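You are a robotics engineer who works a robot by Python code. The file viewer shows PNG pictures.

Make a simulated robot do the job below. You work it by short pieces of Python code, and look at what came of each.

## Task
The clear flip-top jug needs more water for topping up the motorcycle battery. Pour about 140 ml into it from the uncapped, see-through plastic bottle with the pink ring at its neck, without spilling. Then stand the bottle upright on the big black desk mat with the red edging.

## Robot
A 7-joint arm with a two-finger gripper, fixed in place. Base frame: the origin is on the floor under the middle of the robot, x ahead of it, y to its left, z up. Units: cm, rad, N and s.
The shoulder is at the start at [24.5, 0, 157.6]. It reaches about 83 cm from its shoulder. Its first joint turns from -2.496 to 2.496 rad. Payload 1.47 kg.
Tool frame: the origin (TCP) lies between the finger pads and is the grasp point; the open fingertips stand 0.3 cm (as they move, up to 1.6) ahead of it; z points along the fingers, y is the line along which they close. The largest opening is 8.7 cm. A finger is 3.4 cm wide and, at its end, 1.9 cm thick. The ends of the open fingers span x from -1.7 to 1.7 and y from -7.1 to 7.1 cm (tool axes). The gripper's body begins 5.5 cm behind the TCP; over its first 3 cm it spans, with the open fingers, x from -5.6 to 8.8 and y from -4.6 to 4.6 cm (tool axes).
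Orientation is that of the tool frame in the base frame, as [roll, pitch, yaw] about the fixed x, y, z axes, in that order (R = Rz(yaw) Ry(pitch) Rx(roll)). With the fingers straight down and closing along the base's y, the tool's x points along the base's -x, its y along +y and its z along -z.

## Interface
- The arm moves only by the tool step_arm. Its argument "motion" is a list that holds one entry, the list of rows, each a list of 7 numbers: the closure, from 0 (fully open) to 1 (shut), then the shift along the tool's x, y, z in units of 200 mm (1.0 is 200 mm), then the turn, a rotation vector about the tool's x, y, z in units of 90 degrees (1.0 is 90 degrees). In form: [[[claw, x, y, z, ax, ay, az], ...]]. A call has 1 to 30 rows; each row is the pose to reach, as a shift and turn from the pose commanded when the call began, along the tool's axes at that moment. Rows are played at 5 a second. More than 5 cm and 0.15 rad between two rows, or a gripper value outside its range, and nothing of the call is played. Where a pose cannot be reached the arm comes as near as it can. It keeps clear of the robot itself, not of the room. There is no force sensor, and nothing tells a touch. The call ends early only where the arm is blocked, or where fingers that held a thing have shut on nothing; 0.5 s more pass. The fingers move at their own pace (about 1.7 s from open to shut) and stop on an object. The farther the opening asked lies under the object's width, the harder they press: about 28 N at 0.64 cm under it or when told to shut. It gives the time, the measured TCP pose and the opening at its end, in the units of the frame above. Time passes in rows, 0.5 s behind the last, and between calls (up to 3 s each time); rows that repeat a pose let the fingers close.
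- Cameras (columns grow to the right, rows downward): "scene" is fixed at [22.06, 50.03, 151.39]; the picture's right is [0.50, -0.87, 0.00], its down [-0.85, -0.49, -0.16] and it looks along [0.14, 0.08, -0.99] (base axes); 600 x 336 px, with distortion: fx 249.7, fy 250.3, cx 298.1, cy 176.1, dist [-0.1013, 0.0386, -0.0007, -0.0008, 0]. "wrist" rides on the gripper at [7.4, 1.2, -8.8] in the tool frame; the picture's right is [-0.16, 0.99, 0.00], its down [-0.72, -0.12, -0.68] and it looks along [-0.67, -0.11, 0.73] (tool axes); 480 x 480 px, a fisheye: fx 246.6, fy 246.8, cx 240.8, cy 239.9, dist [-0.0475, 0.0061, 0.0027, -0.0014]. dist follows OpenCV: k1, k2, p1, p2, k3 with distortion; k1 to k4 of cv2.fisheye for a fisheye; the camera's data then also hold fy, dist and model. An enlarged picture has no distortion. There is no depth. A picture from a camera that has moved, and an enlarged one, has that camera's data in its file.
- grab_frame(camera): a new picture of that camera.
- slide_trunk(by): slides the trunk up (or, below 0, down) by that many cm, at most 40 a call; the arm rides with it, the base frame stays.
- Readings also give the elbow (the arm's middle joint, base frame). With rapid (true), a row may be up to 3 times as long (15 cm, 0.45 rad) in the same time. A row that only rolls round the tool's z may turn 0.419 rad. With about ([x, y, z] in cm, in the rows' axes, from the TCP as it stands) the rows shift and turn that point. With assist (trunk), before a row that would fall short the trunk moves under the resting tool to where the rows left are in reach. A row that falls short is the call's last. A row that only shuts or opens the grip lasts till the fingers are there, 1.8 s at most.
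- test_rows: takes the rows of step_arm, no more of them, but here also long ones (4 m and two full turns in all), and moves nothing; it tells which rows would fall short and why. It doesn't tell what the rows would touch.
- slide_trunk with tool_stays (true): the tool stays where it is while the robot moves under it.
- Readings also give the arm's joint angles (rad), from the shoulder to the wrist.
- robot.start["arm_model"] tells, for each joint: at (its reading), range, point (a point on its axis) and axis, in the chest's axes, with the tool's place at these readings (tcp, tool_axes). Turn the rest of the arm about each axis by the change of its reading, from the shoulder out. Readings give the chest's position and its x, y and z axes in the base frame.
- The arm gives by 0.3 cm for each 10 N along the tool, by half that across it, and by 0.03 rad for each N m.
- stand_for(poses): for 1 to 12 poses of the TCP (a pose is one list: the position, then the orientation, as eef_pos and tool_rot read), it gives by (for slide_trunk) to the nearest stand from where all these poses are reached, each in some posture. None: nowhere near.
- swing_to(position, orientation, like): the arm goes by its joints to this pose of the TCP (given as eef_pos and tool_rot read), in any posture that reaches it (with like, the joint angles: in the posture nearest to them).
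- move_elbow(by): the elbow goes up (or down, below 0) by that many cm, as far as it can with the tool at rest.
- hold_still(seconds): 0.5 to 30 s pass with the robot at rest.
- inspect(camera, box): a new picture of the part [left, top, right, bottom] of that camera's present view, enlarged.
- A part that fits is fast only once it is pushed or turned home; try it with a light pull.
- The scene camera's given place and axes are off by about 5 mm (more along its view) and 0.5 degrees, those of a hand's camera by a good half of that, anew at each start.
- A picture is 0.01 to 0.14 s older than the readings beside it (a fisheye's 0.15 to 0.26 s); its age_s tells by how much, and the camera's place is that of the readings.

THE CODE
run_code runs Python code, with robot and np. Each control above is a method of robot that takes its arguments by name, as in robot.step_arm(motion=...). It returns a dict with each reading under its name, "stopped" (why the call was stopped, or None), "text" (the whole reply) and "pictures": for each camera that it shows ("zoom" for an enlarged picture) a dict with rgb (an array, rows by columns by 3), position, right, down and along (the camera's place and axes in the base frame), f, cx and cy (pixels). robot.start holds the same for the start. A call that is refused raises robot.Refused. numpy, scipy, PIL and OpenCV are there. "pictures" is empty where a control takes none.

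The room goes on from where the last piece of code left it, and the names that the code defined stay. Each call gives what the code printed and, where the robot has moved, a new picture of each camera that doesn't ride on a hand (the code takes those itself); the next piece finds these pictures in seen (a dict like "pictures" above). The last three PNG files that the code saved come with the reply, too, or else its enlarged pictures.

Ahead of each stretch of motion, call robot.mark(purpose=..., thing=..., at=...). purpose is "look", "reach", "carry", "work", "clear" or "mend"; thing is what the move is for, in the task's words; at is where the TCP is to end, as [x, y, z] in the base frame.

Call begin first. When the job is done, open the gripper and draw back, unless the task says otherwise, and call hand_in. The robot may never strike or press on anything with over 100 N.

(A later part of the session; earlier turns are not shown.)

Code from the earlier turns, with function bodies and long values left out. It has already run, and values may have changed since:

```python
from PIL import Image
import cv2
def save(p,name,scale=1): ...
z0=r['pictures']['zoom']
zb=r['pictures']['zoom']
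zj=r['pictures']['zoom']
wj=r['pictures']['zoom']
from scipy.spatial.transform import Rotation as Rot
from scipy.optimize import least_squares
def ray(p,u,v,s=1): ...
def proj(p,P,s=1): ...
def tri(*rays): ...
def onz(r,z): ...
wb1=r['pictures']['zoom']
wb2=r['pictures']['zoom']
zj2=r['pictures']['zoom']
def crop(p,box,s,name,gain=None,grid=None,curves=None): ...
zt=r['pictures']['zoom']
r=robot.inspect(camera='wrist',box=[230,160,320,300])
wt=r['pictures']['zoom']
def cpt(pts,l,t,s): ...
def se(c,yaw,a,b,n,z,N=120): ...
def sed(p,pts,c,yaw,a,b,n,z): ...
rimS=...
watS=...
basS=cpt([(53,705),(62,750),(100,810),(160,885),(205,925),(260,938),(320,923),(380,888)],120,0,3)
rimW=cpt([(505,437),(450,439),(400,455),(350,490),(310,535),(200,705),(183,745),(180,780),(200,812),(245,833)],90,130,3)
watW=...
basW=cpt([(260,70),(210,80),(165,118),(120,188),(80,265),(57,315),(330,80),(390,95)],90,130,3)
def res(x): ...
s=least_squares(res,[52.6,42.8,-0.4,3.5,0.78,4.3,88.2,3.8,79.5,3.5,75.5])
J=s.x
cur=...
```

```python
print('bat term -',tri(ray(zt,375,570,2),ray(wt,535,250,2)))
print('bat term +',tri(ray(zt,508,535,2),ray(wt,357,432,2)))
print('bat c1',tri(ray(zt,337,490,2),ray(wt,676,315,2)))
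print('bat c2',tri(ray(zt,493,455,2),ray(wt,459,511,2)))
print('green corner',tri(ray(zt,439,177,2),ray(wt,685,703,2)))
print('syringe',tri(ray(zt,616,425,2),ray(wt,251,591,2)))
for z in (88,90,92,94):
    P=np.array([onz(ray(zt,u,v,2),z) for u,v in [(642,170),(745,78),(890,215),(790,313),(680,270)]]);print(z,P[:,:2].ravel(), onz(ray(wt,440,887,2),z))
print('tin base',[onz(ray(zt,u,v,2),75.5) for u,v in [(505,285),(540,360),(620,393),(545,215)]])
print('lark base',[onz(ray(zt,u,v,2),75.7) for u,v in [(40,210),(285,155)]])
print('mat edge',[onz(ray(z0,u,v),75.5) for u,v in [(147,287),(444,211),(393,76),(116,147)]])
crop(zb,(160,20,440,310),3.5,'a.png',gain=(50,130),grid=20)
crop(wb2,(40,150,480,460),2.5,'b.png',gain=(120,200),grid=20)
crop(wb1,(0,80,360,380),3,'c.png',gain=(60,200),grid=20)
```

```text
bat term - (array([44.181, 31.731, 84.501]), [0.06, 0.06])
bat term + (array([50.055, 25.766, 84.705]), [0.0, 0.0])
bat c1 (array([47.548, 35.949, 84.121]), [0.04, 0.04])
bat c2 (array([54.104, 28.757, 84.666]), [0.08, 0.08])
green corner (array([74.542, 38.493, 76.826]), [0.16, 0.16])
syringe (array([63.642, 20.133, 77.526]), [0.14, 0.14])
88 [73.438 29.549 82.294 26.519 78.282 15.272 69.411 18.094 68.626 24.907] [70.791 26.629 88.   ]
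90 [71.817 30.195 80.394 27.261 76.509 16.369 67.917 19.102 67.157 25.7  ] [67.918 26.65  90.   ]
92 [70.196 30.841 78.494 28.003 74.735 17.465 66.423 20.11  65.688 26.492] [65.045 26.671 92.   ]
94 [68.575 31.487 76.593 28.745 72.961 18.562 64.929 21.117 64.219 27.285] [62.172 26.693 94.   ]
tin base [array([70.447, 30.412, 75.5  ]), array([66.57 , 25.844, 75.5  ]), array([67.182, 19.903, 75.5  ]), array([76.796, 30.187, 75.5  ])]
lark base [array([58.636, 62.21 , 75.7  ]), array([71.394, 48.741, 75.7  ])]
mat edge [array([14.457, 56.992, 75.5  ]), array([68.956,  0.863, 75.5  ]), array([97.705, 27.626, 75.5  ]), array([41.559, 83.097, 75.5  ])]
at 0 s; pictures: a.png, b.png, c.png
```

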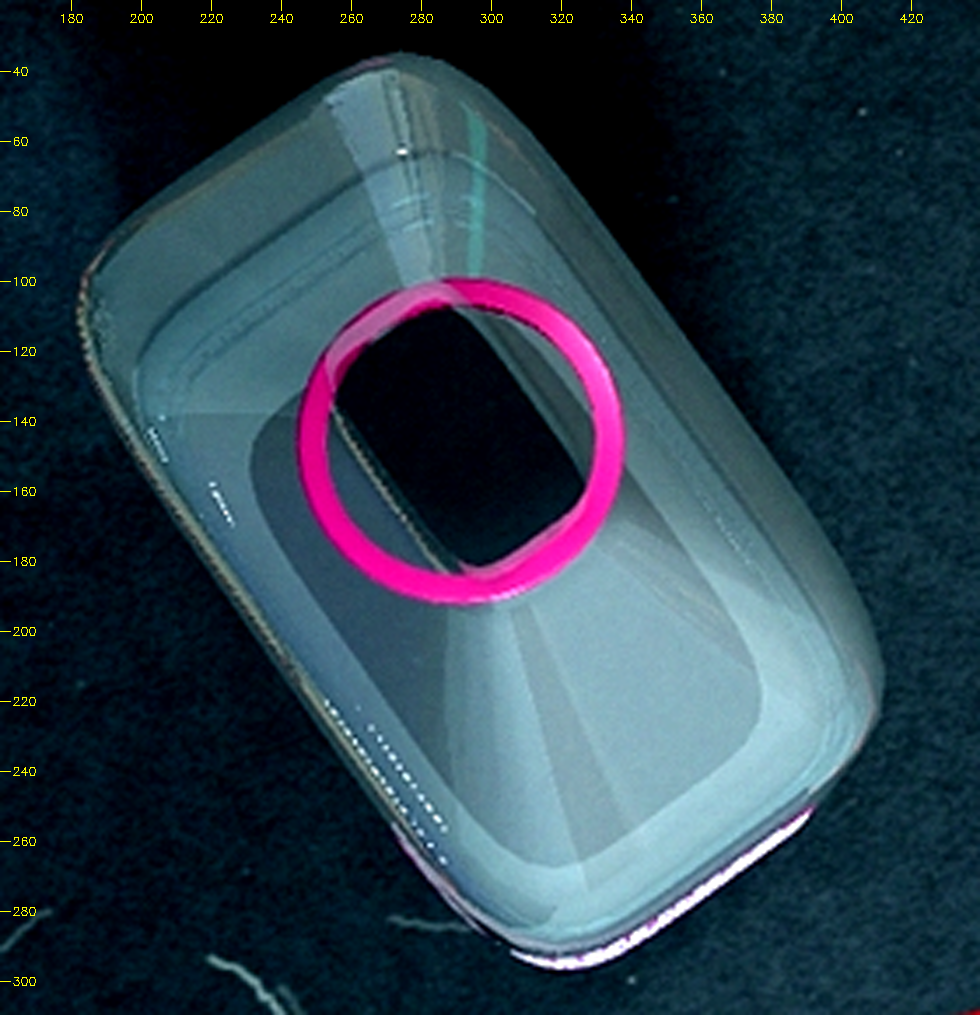

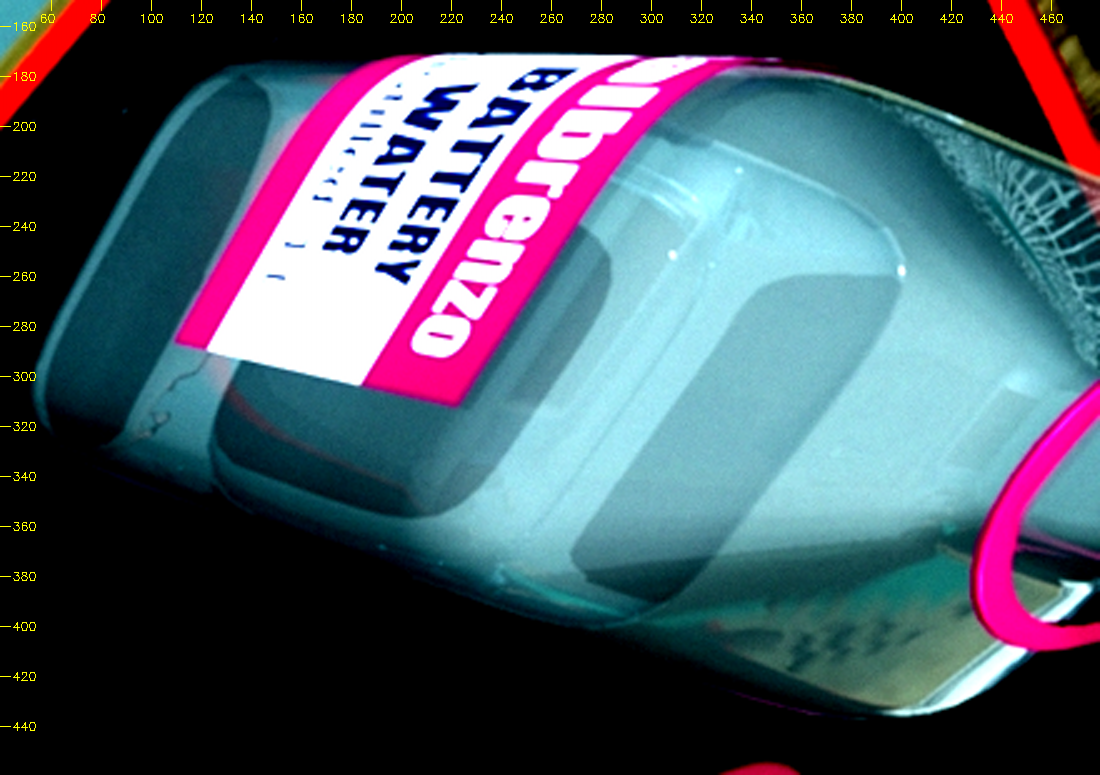

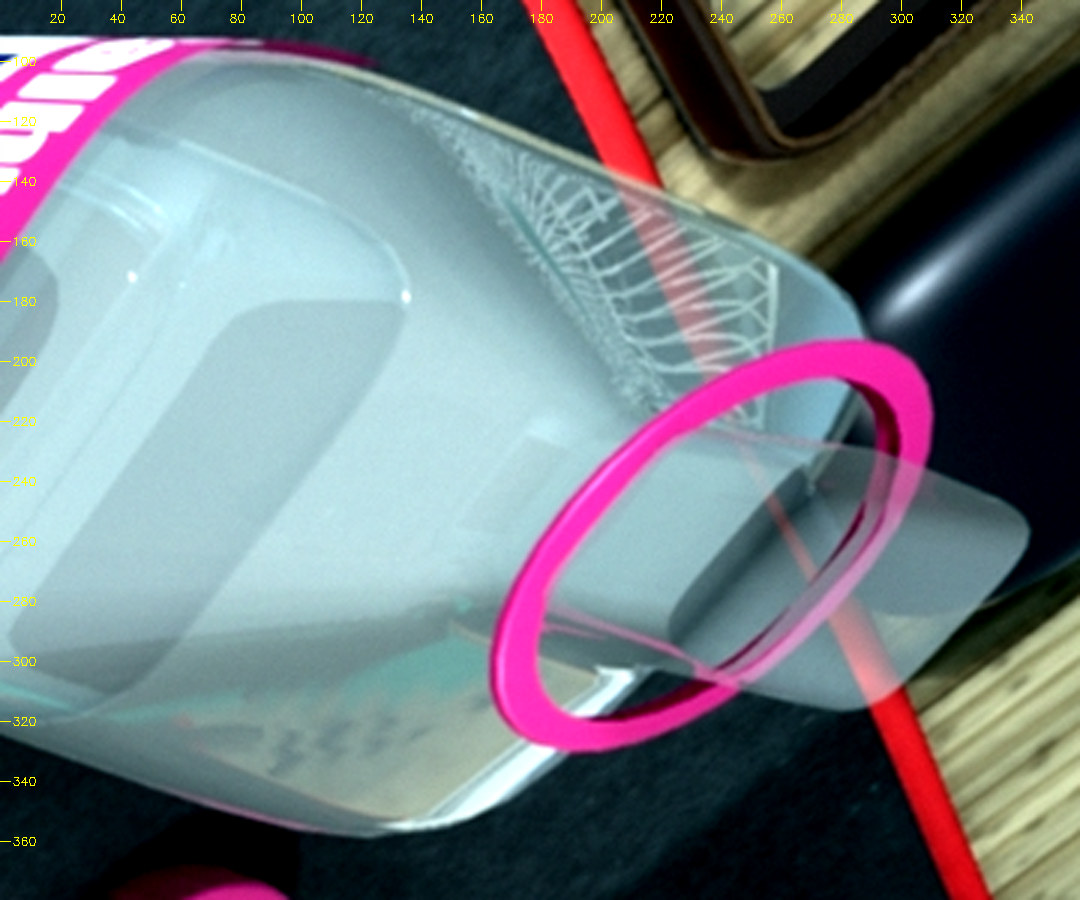

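```python
shS=cpt([(80,310),(95,262),(150,203),(240,138),(330,78),(400,52),(470,75),(530,135),(620,245),(740,400),(830,530),(870,610),(884,680),(110,400),(200,560),(300,705)],160,20,3.5)
shW=cpt([(380,838),(450,828),(520,785),(600,710),(850,300),(800,258)],0,80,3)
baW=cpt([(35,400),(55,335),(120,205),(180,110),(225,68),(60,440)],40,150,2.5)
waW=cpt([(710,140),(800,180),(870,215),(903,270),(880,330),(810,425),(730,540),(670,605),(620,625)],40,150,2.5)
waS=cpt([(402,152),(330,187),(250,245),(170,310),(137,370),(470,160),(530,212)],160,20,3.5)
moW=cpt([(1030,535),(1005,502),(950,475),(990,600),(920,680),(860,710),(790,698),(668,635),(700,580),(770,500),(840,450)],0,80,3)
riW=cpt([(492,660),(520,570),(620,450),(760,362),(870,340),(932,410),(900,520),(800,640),(680,722),(570,750)],0,80,3)
riS=cpt([(298,440),(460,278),(625,440),(460,604),(578,325),(345,555),(575,556)],160,20,3.5)
def res(x):
    c=x[:2];yaw,n,rat,a,zs,zb_,zw,am,zm,rr,zr=x[2:]
    o=[]
    for p,pts,aa,z in [(zb,shS,a,zs),(wb1,shW,a,zs),(wb2,baW,a,zb_),(wb2,waW,a-0.1,zw),(zb,waS,a-0.1,zw),(wb1,moW,am,zm)]:
        o+=list(sed(p,pts,c,yaw,aa,aa*rat,n,z))
    for p,pts in [(wb1,riW),(zb,riS)]: o+=list(sed(p,pts,c,0,rr,rr,2,zr))
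    return np.array(o)
s=least_squares(res,[26.7,55.2,1.17,5,0.6,5.1,90,76,85,1.5,96,1.8,94.6]);B=s.x;print(B,np.std(s.fun));print(s.fun)
c=B[:2];yaw,n,rat,a,zs,zb_,zw,am,zm,rr,zr=B[2:]
cur=[(se(c,yaw,aa,aa*rat,n,z),col) for aa,z,col in [(a,zs,(255,0,0)),(a,zb_,(255,255,0)),(a-.1,zw,(0,255,0)),(am,zm,(0,0,255))]]
crop(zb,(160,20,440,310),3.5,'a.png',gain=(50,130),grid=20,curves=cur)
crop(wb2,(40,150,480,460),2.5,'b.png',gain=(60,200),grid=20,curves=cur)
crop(wb1,(0,80,360,380),3,'c.png',gain=(60,200),grid=20,curves=cur)
```

```text
[26.842 55.243  1.158  5.148  0.595  5.136 89.565 75.783 82.69   1.497 96.246  1.811 94.527] 0.10662828562113066
[ 0.07  -0.039 -0.069 -0.075 -0.108 -0.132 -0.141 -0.163 -0.086 -0.033 -0.074 -0.094  0.024  0.13   0.289  0.329  0.108  0.097  0.066  0.12  -0.148
 -0.167  0.058 -0.04   0.024 -0.048 -0.006  0.062 -0.029 -0.06  -0.05  -0.052 -0.075 -0.098  0.049  0.137  0.15  -0.007  0.072  0.065  0.059  0.157
 -0.064 -0.11  -0.115 -0.136 -0.082  0.012  0.096  0.109  0.12   0.133 -0.003 -0.01  -0.126  0.057  0.053 -0.041 -0.138 -0.112 -0.06   0.004  0.032
  0.059  0.074  0.066 -0.158 -0.06   0.163 -0.152  0.15   0.063]
at 0 s; pictures: a.png, b.png, c.png
```

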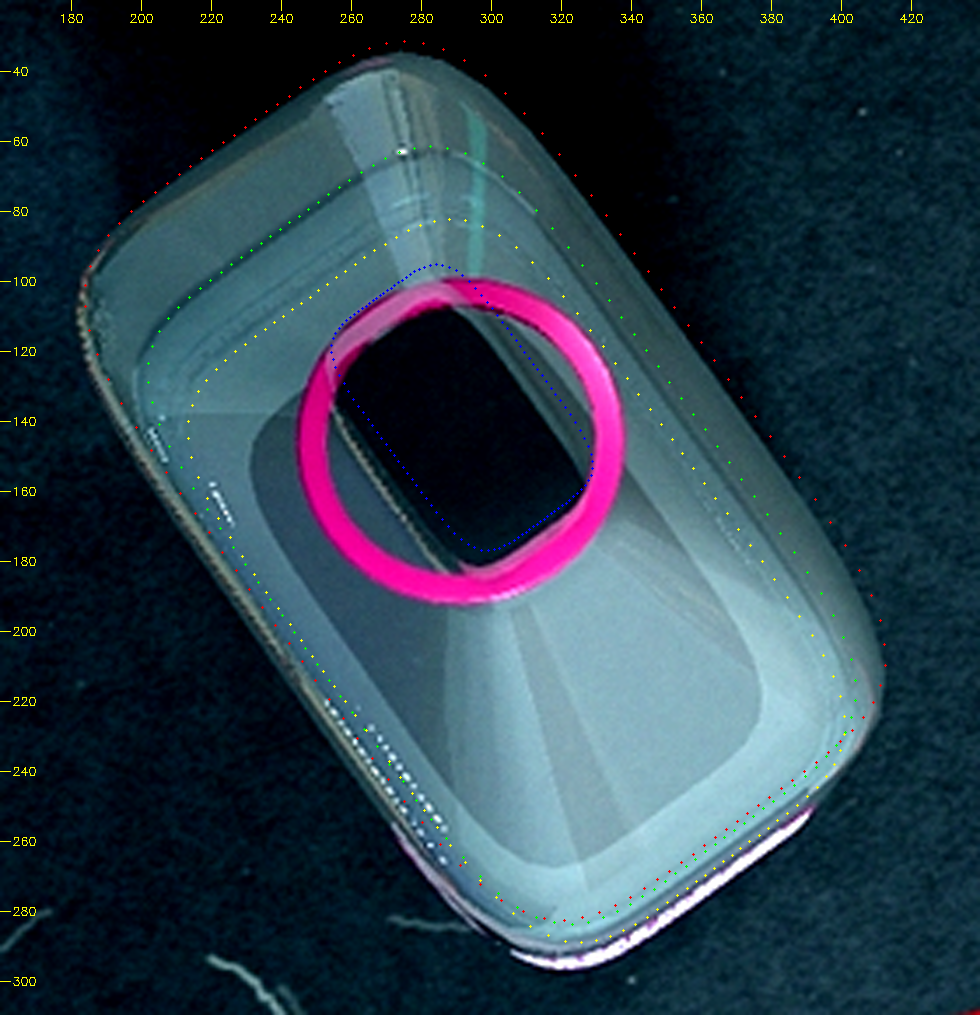

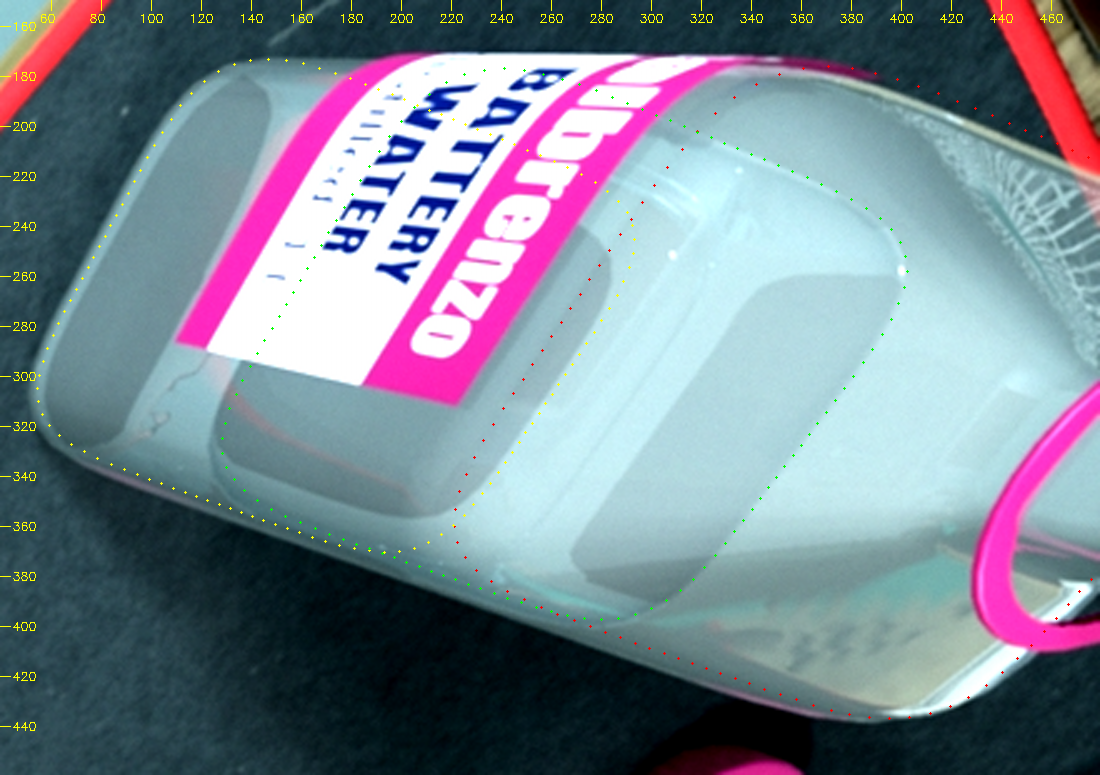

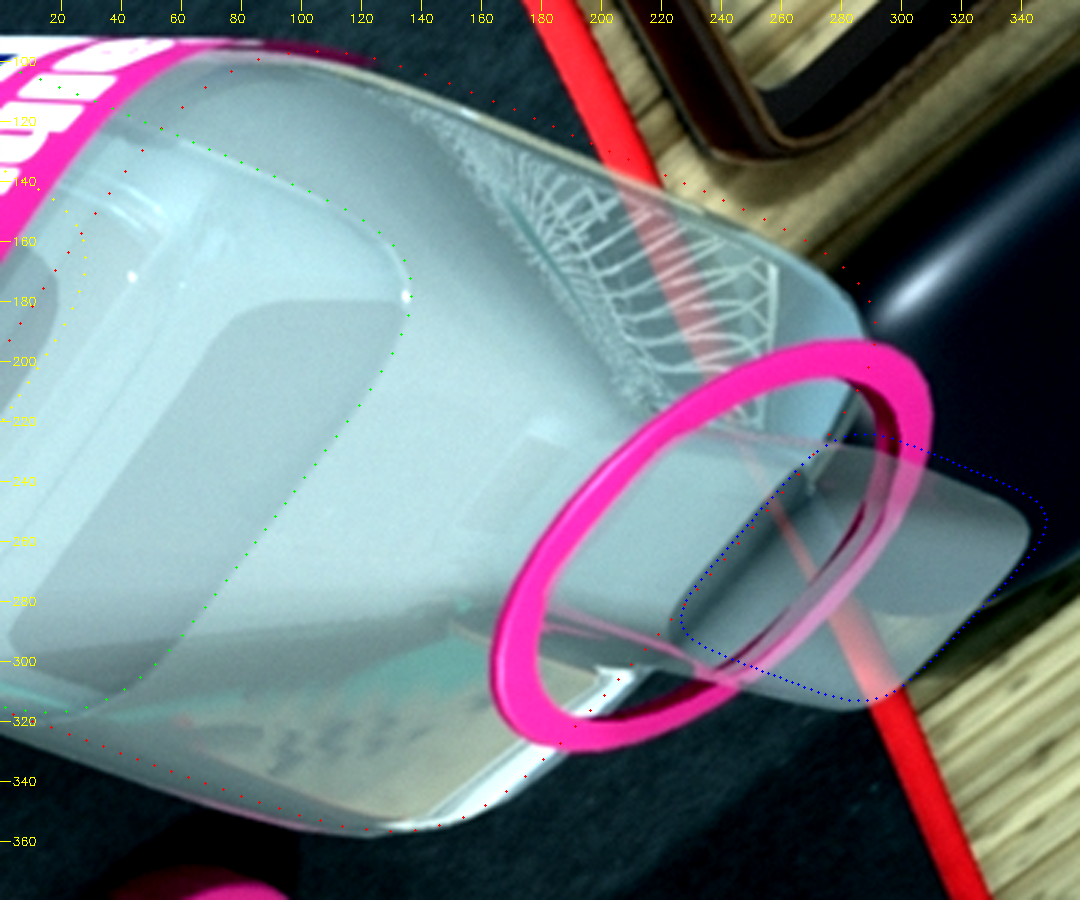

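```python
AM=robot.start['arm_model']
q0=np.array(AM['at']);QR=np.array(AM['range']);PT=np.array(AM['point']);AX=np.array(AM['axis']);G=np.linalg.norm(AX,axis=1)
def fk(q,cz,full=False):
    R=np.eye(3);t=np.zeros(3);pts=[]
    for i in range(7):
        pts.append(R@PT[i]+t)
        Ri=Rot.from_rotvec(AX[i]*(q[i]-q0[i])).as_matrix()
        t=t+R@(PT[i]-Ri@PT[i]);R=R@Ri
    off=np.array([-0.08,-0.1,cz])
    p=R@np.array(AM['tcp'])+t+off;Rt=R@np.array(AM['tool_axes']).T
    return (p,Rt,np.array(pts)+off) if full else (p,Rt)
def ik(p,R,cz,qi,w=0.02):
    def f(q):
        pp,RR=fk(q,cz)
        return np.r_[(pp-p)/10,Rot.from_matrix(RR@R.T).as_rotvec(),w*(q-qi)*G]
    s=least_squares(f,np.clip(qi,QR[:,0]+1e-4,QR[:,1]-1e-4),bounds=(QR[:,0],QR[:,1]))
    return s.x,np.linalg.norm(s.fun[:6])
print(G,QR*G[:,None], q0*G)
def Rg(yaw,pitch=0):
    h=np.array([np.cos(yaw),np.sin(yaw),0]);up=np.array([0,0,1.])
    z=h*np.cos(pitch)-up*np.sin(pitch);x=up*np.cos(pitch)+h*np.sin(pitch)
    return np.stack([x,np.cross(z,x),z],1)
def pose(p,R): return [float(v) for v in p]+[float(v) for v in Rot.from_matrix(R).as_euler('xyz')]
# volume model
def bottle_pts(a=5.03,rat=0.59,n=5.1,hs=14.2,hn=18.3,H=20.9,an=1.38,d=0.1):
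    xs=np.arange(-a,a,d)+d/2;ys=np.arange(-a*rat,a*rat,d)+d/2;zs=np.arange(0.2,H,d)+d/2
    X,Y,Z=np.meshgrid(xs,ys,zs,indexing='ij')
    A=np.interp(Z,[0,hs,hn,H],[a,a,an,an])
    m=(np.abs(X/A)**n+np.abs(Y/A/rat)**n)<1
    return np.stack([X[m],Y[m],Z[m]],1),d**3
BP,dv=bottle_pts();print('cap',len(BP)*dv,'now',(BP[:,2]<7.3).sum()*dv)
for th in range(78,100,2):
    t=np.radians(th)
    h=-BP[:,0]*np.sin(t)+BP[:,2]*np.cos(t);hl=-1.38*np.sin(t)+20.9*np.cos(t)
    hl=max(hl,-1.38*np.sin(t)+18.3*np.cos(t))
    print(th,(h<hl).sum()*dv,(h<-1.38*np.sin(t)+20.9*np.cos(t)).sum()*dv,BP[h<hl].mean(0))
yb=1.158;hb=np.array([np.cos(yb),np.sin(yb),0]);cb=np.array([26.8,55.25,83.3])
poses=[pose(cb-hb*14,Rg(yb,0.02)),pose(cb-hb*0.7,Rg(yb,0.02)),pose([46,29,97],Rg(yb,0.3)),pose([47.3,30.5,93],Rg(yb,1.65))]
print(robot.stand_for(poses=poses)['text'])
```

```text
[1. 3. 2. 4. 1. 3. 1.] [[-2.461  2.461]
 [-1.257  1.937]
 [-1.257  1.257]
 [-1.187  2.583]
 [-2.862  2.862]
 [-2.042  2.042]
 [-3.002  3.002]] [-1.61   0.397 -1.248  2.464 -1.704 -2.06   0.618]
cap 910.9480000000002 now 403.2800000000001
78 572.9090000000001 572.9090000000001 [ 1.63  -0.011  7.403]
80 528.9080000000001 528.9080000000001 [ 1.881 -0.011  7.465]
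82 485.5020000000001 485.5020000000001 [ 2.127 -0.011  7.533]
84 442.4530000000001 442.4530000000001 [ 2.37  -0.01   7.617]
86 399.6690000000001 399.6690000000001 [ 2.61  -0.009  7.718]
88 357.2320000000001 357.2320000000001 [ 2.844 -0.008  7.841]
90 315.8110000000001 315.8110000000001 [ 3.07  -0.007  8.004]
92 281.69200000000006 272.65600000000006 [ 3.249 -0.006  8.228]
94 248.32500000000005 230.40500000000006 [ 3.414 -0.005  8.525]
96 214.84700000000007 187.96300000000005 [ 3.564 -0.003  8.908]
98 181.65200000000004 146.11000000000004 [ 3.689 -0.003  9.427]
by: None
at 0 s; pictures: scene
```

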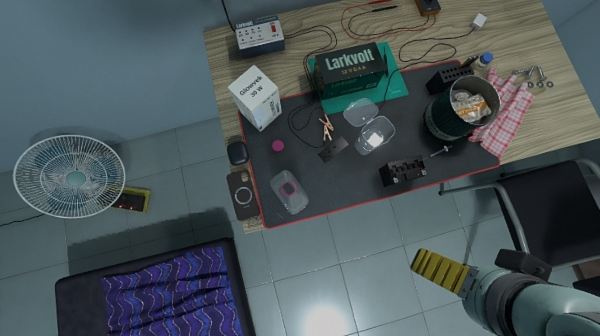

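```python
for ps in poses: print(np.array(ps),robot.stand_for(poses=[ps])['text'])
rng=np.random.default_rng(0)
def sols(p,R,cz,N=12):
    out=[]
    for k in range(N):
        qi=QR[:,0]+rng.random(7)*(QR[:,1]-QR[:,0])
        q,e=ik(p,R,cz,qi,w=0.0005)
        if e<0.01: out.append((min(np.minimum(q-QR[:,0],QR[:,1]-q)*G),q))
    return sorted(out,key=lambda a:-a[0])
for ps in poses:
    p=np.array(ps[:3]);R=Rot.from_euler('xyz',ps[3:]).as_matrix()
    print(np.array(ps))
    for cz in (149,135,120,105):
        o=sols(p,R,cz,8)
        print('  ',cz,len(o),[(round(m,2),q*G) for m,q in o[:2]])
print(fk(q0,149.18,True))
```

```text
[21.184 42.426 83.3    3.142 -1.551  1.158] by: -30.0
[26.519 54.609 83.3    3.142 -1.551  1.158] by: -40.0
[46.    29.    97.    -3.142 -1.271  1.158] by: -10.0
[47.3   30.5   93.     3.142  0.079  1.158] by: -20.0
[21.184 42.426 83.3    3.142 -1.551  1.158]
   149 0 []
   135 0 []
   120 0 []
   105 1 [(np.float64(0.0), array([-2.461,  0.858,  1.034, -0.096,  0.896,  0.408,  2.928]))]
[26.519 54.609 83.3    3.142 -1.551  1.158]
   149 0 []
   135 0 []
   120 0 []
   105 0 []
[46.    29.    97.    -3.142 -1.271  1.158]
   149 0 []
   135 8 [(np.float64(0.85), array([-0.903, -0.406, -0.21 ,  1.698, -1.883,  0.271, -1.541])), (np.float64(0.83), array([-0.963, -0.425, -0.043,  1.717, -1.751,  0.194, -1.488]))]
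   120 4 [(np.float64(0.26), array([-1.58 ,  0.978,  0.999, -0.561, -0.699,  0.981, -2.307])), (np.float64(0.02), array([-0.817, -0.191, -0.485,  2.184, -2.847,  0.899, -0.786]))]
   105 2 [(np.float64(0.3), array([-0.708,  0.452,  0.578,  2.287, -2.325,  1.284,  0.138])), (np.float64(0.0), array([-0.766,  0.514, -1.256,  2.244,  2.559,  1.433, -0.893]))]
[47.3   30.5   93.     3.142  0.079  1.158]
   149 0 []
   135 0 []
   120 0 []
   105 0 []
(array([ 25.68,  25.7 , 115.76]), array([[-1.   , -0.001,  0.   ],
       [-0.001,  1.   ,  0.001],
       [ 0.   ,  0.001, -1.   ]]), array([[ 24.42,  -0.1 , 157.68],
       [ 24.35,   1.75, 139.99],
       [ 21.47,   4.93, 132.14],
       [ 12.66,  16.42, 134.08],
       [ 16.04,  18.82, 136.29],
       [ 25.68,  25.69, 134.  ],
       [ 25.68,  25.69, 128.  ]]))
at 0 s; pictures: scene
```

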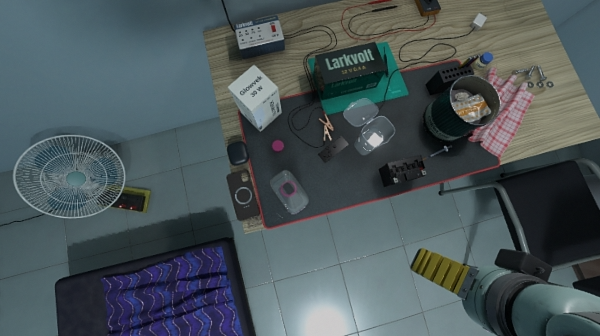

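```python
def rx(a): c,s=np.cos(a),np.sin(a);return np.array([[1,0,0],[0,c,-s],[0,s,c]])
def ry(a): c,s=np.cos(a),np.sin(a);return np.array([[c,0,s],[0,1,0],[-s,0,c]])
def rz(a): c,s=np.cos(a),np.sin(a);return np.array([[c,-s,0],[s,c,0],[0,0,1]])
# local frame: z along the arm
R00=np.diag([1.,-1,-1])
LOC=[];R=R00.copy()
for i in range(7):
    l=np.round(R.T@AX[i]/G[i]);LOC.append(l);R=R@Rot.from_rotvec(l*q0[i]*round(G[i])).as_matrix()
RT=R.T@np.array(AM['tool_axes']).T;print(LOC,RT)
RT=Rot.from_matrix(RT).as_matrix()
LEN=[8.5,4.7,4.7,4.7,4.7,4.7,12.24]
def fk(q,cz,full=False):
    R=R00.copy();p=np.array([24.42,-0.1,cz+8.5]);pts=[]
    for i in range(7):
        k=int(np.argmax(np.abs(LOC[i])));Ri=(rx,ry,rz)[k](q[i]*LOC[i][k])
        n=int(round(G[i]))
        for j in range(n):
            pts.append(p);R=R@Ri
            p=p+R[:,2]*(6.0 if (i==5 and j==2) else LEN[i])
    return (p,R@RT,np.array(pts)) if full else (p,R@RT)
print(fk(q0,149.18,True))
for ps in poses:
    p=np.array(ps[:3]);R=Rot.from_euler('xyz',ps[3:]).as_matrix()
    print(np.array(ps))
    for cz in (140,130,120,115,110,100,90):
        o=sols(p,R,cz,6)
        print('  ',cz,len(o),[(round(float(m),2),q*G) for m,q in o[:2]])
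```

```text
[array([0., 0., 1.]), array([-0.,  1.,  0.]), array([-1., -0.,  0.]), array([ 0.,  1., -0.]), array([ 0., -0.,  1.]), array([-0.,  1., -0.]), array([-0., -0.,  1.])] [[-1.  0. -0.]
 [-0. -1. -0.]
 [-0. -0.  1.]]
(array([ 25.599,  25.651, 115.691]), array([[-1.   , -0.001, -0.   ],
       [-0.001,  1.   ,  0.   ],
       [-0.   ,  0.   , -1.   ]]), array([[ 24.42 ,  -0.1  , 157.68 ],
       [ 24.42 ,  -0.1  , 149.18 ],
       [ 24.396,   0.52 , 144.521],
       [ 24.347,   1.748, 139.985],
       [ 24.275,   3.563, 135.65 ],
       [ 21.473,   4.928, 132.133],
       [ 16.996,   5.328, 130.759],
       [ 13.243,   8.156, 130.687],
       [ 11.593,  12.374, 131.943],
       [ 12.653,  16.431, 134.067],
       [ 16.033,  18.836, 136.276],
       [ 19.413,  21.241, 138.486],
       [ 23.168,  23.914, 137.565],
       [ 25.596,  25.643, 133.931],
       [ 25.597,  25.646, 127.931]]))
[21.184 42.426 83.3    3.142 -1.551  1.158]
   140 0 []
   130 4 [(0.53, array([ 1.196, -0.722,  0.135,  0.435,  0.884, -1.441, -0.29 ])), (0.38, array([-2.039,  0.477, -0.059,  0.113,  0.985,  1.24 ,  2.626]))]
   120 4 [(0.4, array([-1.611,  0.012, -0.529,  1.228, -2.46 , -0.674, -1.136])), (0.17, array([ 2.292,  0.362,  1.017, -0.977, -0.79 , -0.652, -0.424]))]
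   115 4 [(0.63, array([-1.831, -0.004, -0.426,  1.596, -1.94 , -0.663, -1.628])), (0.58, array([-1.882,  0.003, -0.352,  1.609, -1.846, -0.713, -1.655]))]
   110 1 [(0.46, array([-1.998,  0.007, -0.264,  1.885,  1.632,  0.813,  1.116]))]
   100 2 [(0.32, array([-2.073,  0.136, -0.318,  2.263,  1.899,  0.978,  0.528])), (0.0, array([-2.182,  0.034,  1.257,  2.393, -0.237, -1.824, -1.826]))]
   90 1 [(0.0, array([-2.046,  0.49 , -1.257,  2.411,  1.534,  0.57 , -0.138]))]
[26.519 54.609 83.3    3.142 -1.551  1.158]
   140 0 []
   130 0 []
   120 2 [(0.51, array([-1.952,  0.602,  0.172,  0.483,  1.186,  0.75 ,  2.276])), (0.4, array([ 0.743, -0.858, -0.593,  0.248,  1.044, -0.834, -0.342]))]
   115 5 [(0.49, array([-1.312,  0.45 , -0.552,  0.825, -2.371, -0.553, -1.215])), (0.39, array([-0.953,  0.394, -0.871,  0.547,  0.301,  0.617,  2.099]))]
   110 3 [(0.84, array([-1.618,  0.439, -0.25 ,  1.251,  1.591,  0.557,  1.293])), (0.73, array([-1.734,  0.442, -0.075,  1.272,  1.745,  0.618,  1.29 ]))]
   100 1 [(0.65, array([-1.757,  0.508, -0.065,  1.662,  2.217,  0.832,  0.673]))]
   90 4 [(0.38, array([-1.826,  0.709,  0.104,  1.843,  2.481,  1.156,  0.412])), (0.24, array([-2.143,  0.618,  1.016,  1.737, -0.16 , -1.28 , -2.314]))]
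[46.    29.    97.    -3.142 -1.271  1.158]
   140 4 [(0.86, array([-0.601, -0.302, -0.01 ,  1.719,  1.241, -0.563,  1.762])), (0.55, array([-1.077, -0.348,  0.496,  1.668,  1.16 , -0.05 ,  2.454]))]
   130 2 [(0.0, array([-0.5  , -0.443, -1.257,  2.381,  0.24 , -1.402,  1.524])), (0.0, array([-0.858, -0.409,  1.257,  2.259, -0.   , -0.387, -1.99 ]))]
   120 0 []
   115 0 []
   110 0 []
   100 0 []
   90 3 [(0.04, array([-0.376,  1.458,  0.433,  2.5  ,  1.525, -2.003, -2.262])), (0.0, array([-0.369,  1.451,  0.374,  2.502, -1.652,  2.042,  0.872]))]
[47.3   30.5   93.     3.142  0.079  1.158]
   140 3 [(0.27, array([-1.438,  1.558,  0.722, -0.878, -0.037, -0.755,  2.728])), (0.18, array([-0.621,  0.602, -0.496,  1.097, -0.435, -1.82 ,  2.822]))]
   130 2 [(0.0, array([-0.325,  0.591, -1.148,  1.188, -1.004, -2.042,  2.67 ])), (0.0, array([-0.325,  0.591, -1.148,  1.188, -1.004, -2.042,  2.67 ]))]
   120 0 []
   115 0 []
   110 0 []
   100 0 []
   90 0 []
at 0 s; pictures: none, as the robot has not moved
```

```python
from scipy.spatial.transform import Slerp
def ss(t): t=np.clip(t,0,1);return t*t*(3-2*t)
def mj(t): t=np.clip(t,0,1);return t**3*(10-15*t+6*t*t)
def line(p0,R0,p1,R1,N,e=ss):
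    sl=Slerp([0,1],Rot.from_matrix([R0,R1]))
    return [(p0+(p1-p0)*e(k/N),sl(float(np.clip(e(k/N),0,1))).as_matrix()) for k in range(1,N+1)]
def sim(path,cz,q):
    out=[]
    for p,R in path:
        q,e=ik(p,R,cz,q,w=0.01);out.append((q,e))
    return out
def marg(q): return min(np.minimum(q-QR[:,0],QR[:,1]-q)*G)
pS=np.array(robot.start['eef_pos']);RS=Rot.from_euler('xyz',robot.start['tool_rot']).as_matrix()
cj=np.array([52.57,42.8,0])
for cg in (118,):
    dz=149.18-cg
    pre=cb-hb*11
    o=sim(line(pS,RS,pre+[0,0,dz],Rg(yb),26),149.18,q0);print('pre',o[-1][0]*G,max(e for q,e in o))
    o=sim(line(pre,Rg(yb),cb-hb*0.7,Rg(yb),6),cg,o[-1][0]);qg=o[-1][0];print('grasp',qg*G,max(e for q,e in o))
    for up in (14,20,26):
        for yp in (0.5,0.7,0.9,1.16,1.4):
            Rp=Rg(yp,np.radians(95));hp=np.array([np.cos(yp),np.sin(yp),0])
            pp=cj-hp*1+[0,0,90.3]-Rp@[13,0,2.1]
            o=sim(line(cb-hb*0.7+[0,0,up],Rg(yb),pp,Rp,20),cg+up,qg);print(up,yp,o[-1][0]*G,round(max(e for q,e in o),3),round(min(marg(q) for q,e in o),2))
```

```text
pre [-0.914 -0.207 -1.014  0.958 -0.569  0.583  2.576] 0.17389706227053117
grasp [-0.956  0.585 -0.78   0.126  0.309  0.897  2.297] 0.0003732845152173106
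14 0.5 [-0.455  0.659 -1.089  1.002  2.353  1.972  0.497] 0.001 0.0
14 0.7 [-0.447  0.583 -1.111  1.14   2.234  2.01   0.162] 0.001 0.0
14 0.9 [-0.43   0.555 -1.101  1.22   2.179  2.029 -0.141] 0.003 0.0
14 1.16 [-0.384  0.574 -1.054  1.236 -0.951 -2.034  2.661] 0.005 0.0
14 1.4 [-0.327  0.64  -0.986  1.164 -0.868 -2.019  2.406] 0.001 0.0
20 0.5 [-0.409  0.682 -0.967  0.697  2.496  1.71   0.598] 0.001 0.0
20 0.7 [-0.361  0.569 -1.016  0.844  2.361  1.764  0.268] 0.002 0.0
20 0.9 [-0.336  0.524 -1.012  0.94   2.304  1.792 -0.035] 0.003 0.0
20 1.16 [-0.301  0.543 -0.965  0.965 -0.824 -1.8    2.769] 0.007 0.0
20 1.4 [-0.272  0.628 -0.884  0.893 -0.735 -1.778  2.516] 0.0 0.0
26 0.5 [-0.576  0.854 -0.65   0.325  2.776  1.38   0.697] 0.001 0.0
26 0.7 [-0.419  0.727 -0.778  0.446  2.613  1.456  0.414] 0.002 0.0
26 0.9 [-0.34   0.654 -0.815  0.537  2.528  1.5    0.124] 0.005 0.0
26 1.16 [-0.306  0.662 -0.773  0.569 -0.609 -1.511  2.926] 0.002 0.0
26 1.4 [-0.339  0.761 -0.654  0.497 -0.505 -1.47   2.66 ] 0.0 0.0
at 0 s; pictures: none, as the robot has not moved
```

```python
def rows_from(p0,R0,path,claw):
    cl=claw if hasattr(claw,'__len__') else [claw]*len(path)
    return [[float(c)]+[float(v) for v in R0.T@(p-p0)/20]+[float(v) for v in Rot.from_matrix(R0.T@R).as_rotvec()/(np.pi/2)] for c,(p,R) in zip(cl,path)]
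Z=np.array([0,0,1.])
def seq(cg,up,yp,cnow=149.18):
    dz=cnow-cg;hp=np.array([np.cos(yp),np.sin(yp),0])
    path=[(cb-hb*11+Z*dz,Rg(yb)),(cb-hb*0.7+Z*dz,Rg(yb))]
    for th,back,zl in [(45,6,103),(80,1.5,93),(96,1,90.3)]:
        Rp=Rg(yp,np.radians(th));path.append((cj-hp*back+Z*zl-Rp@[13,0,2.1]+Z*(dz-up),Rp))
    return path
for cg,up,yp in [(118,20,0.7),(118,20,0.9),(118,20,1.16),(114,24,1.16)]:
    r=robot.test_rows(motion=[rows_from(pS,RS,seq(cg,up,yp),0)]);print(cg,up,yp,r['text'])
```

```text
118 20 0.7 would fall short: row 1, 2, 3, 4, 5 (row 1: joint 3, 4, 6 at its end (1 is at the shoulder); short by 18.2 cm and 2.182 rad; another posture of the arm reaches the last pose; with assist the robot looks for a place from which the rows are in reach)
118 20 0.9 would fall short: row 1, 2, 3, 4, 5 (row 1: joint 3, 4, 6 at its end (1 is at the shoulder); short by 18.2 cm and 2.182 rad; another posture of the arm reaches the last pose; with assist the robot looks for a place from which the rows are in reach)
118 20 1.16 would fall short: row 1, 2, 3, 4 (row 1: joint 3, 4, 6 at its end (1 is at the shoulder); short by 18.2 cm and 2.182 rad; another posture of the arm reaches the last pose; with assist the robot looks for a place from which the rows are in reach)
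114 24 1.16 would fall short: row 1, 2, 3, 4 (row 1: joint 3, 4, 6 at its end (1 is at the shoulder); short by 18.4 cm and 2.199 rad; another posture of the arm reaches the last pose; with assist the robot looks for a place from which the rows are in reach)
at 0 s; pictures: scene
```

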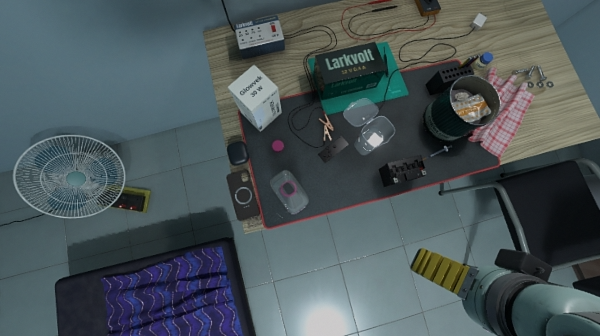

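```python
def ikc(p,R,cz,qi):
    mid=QR.mean(1);hw=(QR[:,1]-QR[:,0])/2
    def f(q):
        pp,RR=fk(q,cz)
        return np.r_[(pp-p)/10,Rot.from_matrix(RR@R.T).as_rotvec(),0.01*((q-mid)/hw)**3,0.002*(q-qi)*G]
    s=least_squares(f,np.clip(qi,QR[:,0]+1e-4,QR[:,1]-1e-4),bounds=(QR[:,0],QR[:,1]))
    return s.x,np.linalg.norm(s.fun[:6])
cands={}
for cg in (116,120):
  dz=149.18-cg
  for nm,qi in [('P',[-1.8,0,-0.3,1.5,1.3,0.7,1.5]),('N',[-1.8,0,-0.3,1.5,-1.9,-0.7,-1.6])]:
    q,e=ikc(cb-hb*12+Z*dz,Rg(yb),149.18,np.array(qi)/G);cands[nm,cg]=q
    print(cg,nm,q*G,e)
    print(np.array([np.r_[fk(q0+(q-q0)*t,149.18)[0],fk(q0+(q-q0)*t,149.18)[1][:,2]] for t in np.linspace(0,1,6)]))
    o=sim(line(cb-hb*12,Rg(yb),cb-hb*0.7,Rg(yb),6),cg,q);qg=o[-1][0];print('grasp',qg*G,max(e for q,e in o))
    up=22
    for yp in (0.7,0.9,1.16):
        Rp=Rg(yp,np.radians(95));hp=np.array([np.cos(yp),np.sin(yp),0])
        pp=cj-hp*1+[0,0,90.3]-Rp@[13,0,2.1]
        o=sim(line(cb-hb*0.7+[0,0,up],Rg(yb),pp,Rp,30),cg+up,qg);Q=np.array([q for q,e in o])*G;print(up,yp,Q[-1],round(max(e for q,e in o),3),round(min(marg(q) for q,e in o),2),np.abs(np.diff(Q,axis=0)).max())
```

```text
116 P [-1.642  0.04  -0.531  1.405  0.877  0.576  1.761] 2.5914181547487546e-05
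[[ 25.599  25.651 115.691  -0.      0.     -1.   ]
 [ 24.28   40.251 119.153   0.153   0.561  -0.813]
 [ 16.157  48.378 124.923  -0.031   0.91   -0.414]
 [ 10.537  49.478 128.818  -0.165   0.986  -0.018]
 [ 13.067  48.087 126.964   0.007   0.985   0.171]
 [ 21.986  44.258 116.48    0.401   0.916  -0.   ]]
grasp [-1.519  0.495 -0.305  0.812  0.951  0.616  1.985] 6.473842695560432e-05
22 0.7 [-0.373  0.57  -1.005  0.859  2.368  1.769  0.265] 0.0 0.0 0.25006261598719826
22 0.9 [-0.349  0.526 -1.     0.953  2.313  1.797 -0.038] 0.001 0.0 0.44975579097736285
22 1.16 [-0.314  0.545 -0.951  0.98   2.328  1.806 -0.375] 0.002 0.0 0.8126586599644687
116 N [-1.804  0.069 -0.328  1.451 -1.953 -0.685 -1.501] 3.330804581083188e-05
[[ 25.599  25.651 115.691  -0.      0.     -1.   ]
 [ 32.147  28.071 117.284   0.465   0.047  -0.884]
 [ 35.168  32.21  120.752   0.78    0.197  -0.594]
 [ 33.689  37.403 123.333   0.86    0.438  -0.262]
 [ 28.495  42.075 122.371   0.706   0.708  -0.031]
 [ 21.986  44.258 116.48    0.401   0.916  -0.   ]]
grasp [-1.703  0.501 -0.093  0.856 -1.947 -0.639 -1.212] 7.374693168013927e-05
22 0.7 [-0.678  0.595 -0.654  1.161 -0.526 -1.911 -2.904] 0.0 0.0 0.20784971191343926
22 0.9 [-1.113  0.581  0.185  1.372  0.184 -2.042 -2.961] 0.0 0.0 0.2565462008178807
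22 1.16 [-1.561  0.404  1.01   1.194  0.866 -1.779 -3.002] 0.121 0.0 0.330877825665461
120 P [-1.636  0.1   -0.428  1.143  0.773  0.711  2.023] 4.983857075440508e-05
[[ 25.599  25.651 115.691  -0.      0.     -1.   ]
 [ 24.371  40.865 119.455   0.192   0.566  -0.801]
 [ 15.098  49.187 124.305  -0.016   0.91   -0.413]
 [  8.453  50.204 126.367  -0.188   0.981  -0.05 ]
 [ 11.066  48.823 122.989  -0.032   0.992   0.124]
 [ 21.986  44.258 112.48    0.401   0.916  -0.   ]]
grasp [-1.606  0.62  -0.179  0.423  0.816  0.795  2.331] 0.0001149223176672485
22 0.7 [-0.342  0.66  -0.904  0.551  2.5    1.557  0.377] 0.0 0.0 0.2839464712262395
22 0.9 [-0.284  0.59  -0.927  0.647  2.42   1.595  0.077] 0.001 0.0 0.5577360457355691
22 1.16 [-0.373  0.597 -0.767  0.82   2.504  1.659 -0.296] 0.002 0.19 0.9924187388896452
120 N [-1.843  0.126 -0.219  1.194 -2.038 -0.797 -1.229] 5.008784468443368e-05
[[ 25.599  25.651 115.691  -0.      0.     -1.   ]
 [ 31.847  28.246 117.577   0.493   0.03   -0.87 ]
 [ 34.252  32.746 121.085   0.815   0.184  -0.55 ]
 [ 32.089  38.187 122.98    0.877   0.438  -0.198]
 [ 26.892  42.707 120.425   0.699   0.715   0.018]
 [ 21.986  44.258 112.48    0.401   0.916  -0.   ]]
grasp [-1.805  0.619  0.021  0.448 -2.14  -0.781 -0.816] 0.00013480106363407193
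22 0.7 [-0.52   0.631 -0.738  0.784 -0.547 -1.648 -2.824] 0.0 0.0 0.2434920927851878
22 0.9 [-1.077  0.598  0.095  1.146  0.092 -1.832 -3.002] 0.0 0.0 0.31194293230825876
22 1.16 [-1.628  0.365  0.945  1.047  0.783 -1.602 -3.002] 0.166 0.0 0.41478405670665586
at 0 s; pictures: none, as the robot has not moved
```

```python
cg=118.2;dz=149.18-cg
pre=cb-hb*11.5
q,e=ikc(pre+Z*dz,Rg(yb),149.18,cands['N',120]);print(q*G,e)
robot.mark(purpose='reach',thing='see-through plastic bottle with the pink ring',at=[float(v) for v in cb-hb*0.7])
ps=pose(pre+Z*dz,Rg(yb,0.0))
print(ps, np.abs(Rot.from_euler('xyz',ps[3:]).as_matrix()-Rg(yb)).max())
st=robot.swing_to(position=ps[:3],orientation=ps[3:],like=[float(v) for v in q]);print(st['text'])
w1=robot.grab_frame(camera='wrist')['pictures']['wrist'];save(w1,'w1.png',2)
print({k:v for k,v in w1.items() if k!='rgb'})
```

```text
[-1.814  0.112 -0.257  1.298 -1.999 -0.738 -1.344] 3.615611321089792e-05
solution.py:74: UserWarning: Gimbal lock detected. Setting third angle to zero since it is not possible to uniquely determine all angles.
[22.186518139189868, 44.71597013864229, 114.28, -1.9835926535897928, -1.5707963267948966, 0.0] 6.106226635438361e-16
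time: 3.0
eef_pos: [22.17, 44.68, 114.31]
tool_rot: [2.801, -1.569, 1.498]
width: 8.67
joint angles: [-1.812, 0.033, -0.133, 0.33, -1.997, -0.243, -1.36]
elbow: [17.11, 9.65, 116.41]
trunk travel left (down, up): [-86.6, 37.4]
chest position: [-0.04, -0.1, 149.06]
chest axes: [[1.0, 0.0, 0.0], [0.0, 1.0, 0.0], [0.0, 0.0, 1.0]]
{'position': array([ 19.73,  36.28, 121.74]), 'right': array([ 0.905, -0.396, -0.157]), 'down': array([-0.379, -0.579, -0.722]), 'along': array([ 0.195,  0.713, -0.674]), 'f': 246.6, 'cx': 240.8, 'cy': 239.9, 'fy': 246.8, 'dist': array([-0.048,  0.006,  0.003, -0.001]), 'model': 'fisheye', 'age_s': 0.195}
at 3 s; pictures: scene, w1.png
```

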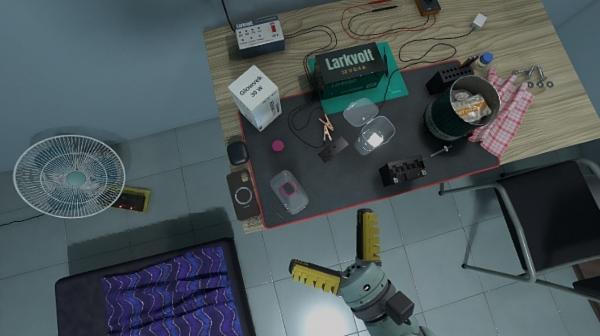

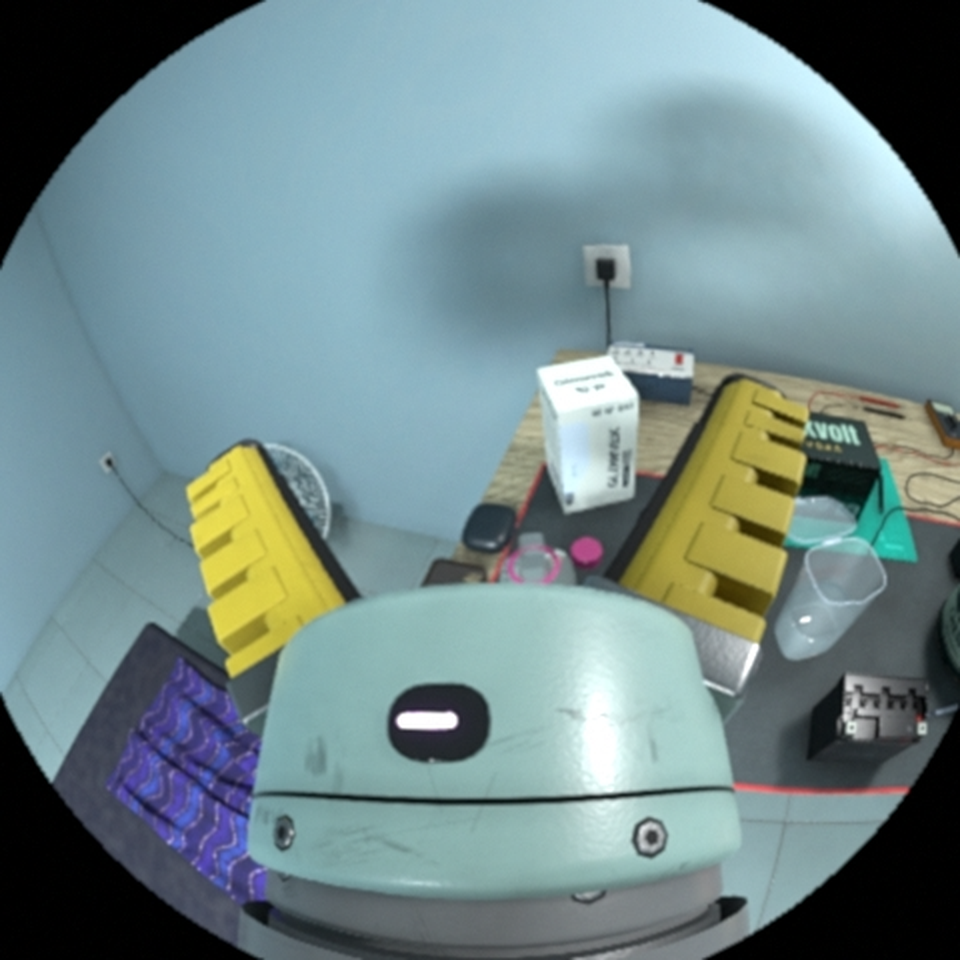

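```python
def cur(st): return np.array(st['eef_pos']),Rot.from_euler('xyz',st['tool_rot']).as_matrix()
pC,RC=cur(st)
for up,yp in [(20,0.5),(20,0.6),(20,0.7),(20,0.9),(16,0.6),(24,0.6)]:
    r=robot.test_rows(motion=[rows_from(pC,RC,seq(cg,up,yp)[1:],0)]);print(cg,up,yp,r['text'])
w1j=robot.inspect(camera='wrist',box=[385,262,448,334])['pictures']['zoom'];save(w1j,'a.png',2)
w1b=robot.inspect(camera='wrist',box=[240,235,320,305])['pictures']['zoom'];save(w1b,'b.png',2)
w1t=robot.inspect(camera='wrist',box=[405,330,470,385])['pictures']['zoom'];save(w1t,'c.png',2)
s1g=robot.inspect(camera='scene',box=[280,200,400,310])['pictures']['zoom'];st1=st
```

```text
118.2 20 0.5 every row is in reach
118.2 20 0.6 every row is in reach
118.2 20 0.7 every row is in reach
118.2 20 0.9 every row is in reach
118.2 16 0.6 every row is in reach
118.2 24 0.6 every row is in reach
at 3 s; pictures: scene, a.png, b.png, c.png
```

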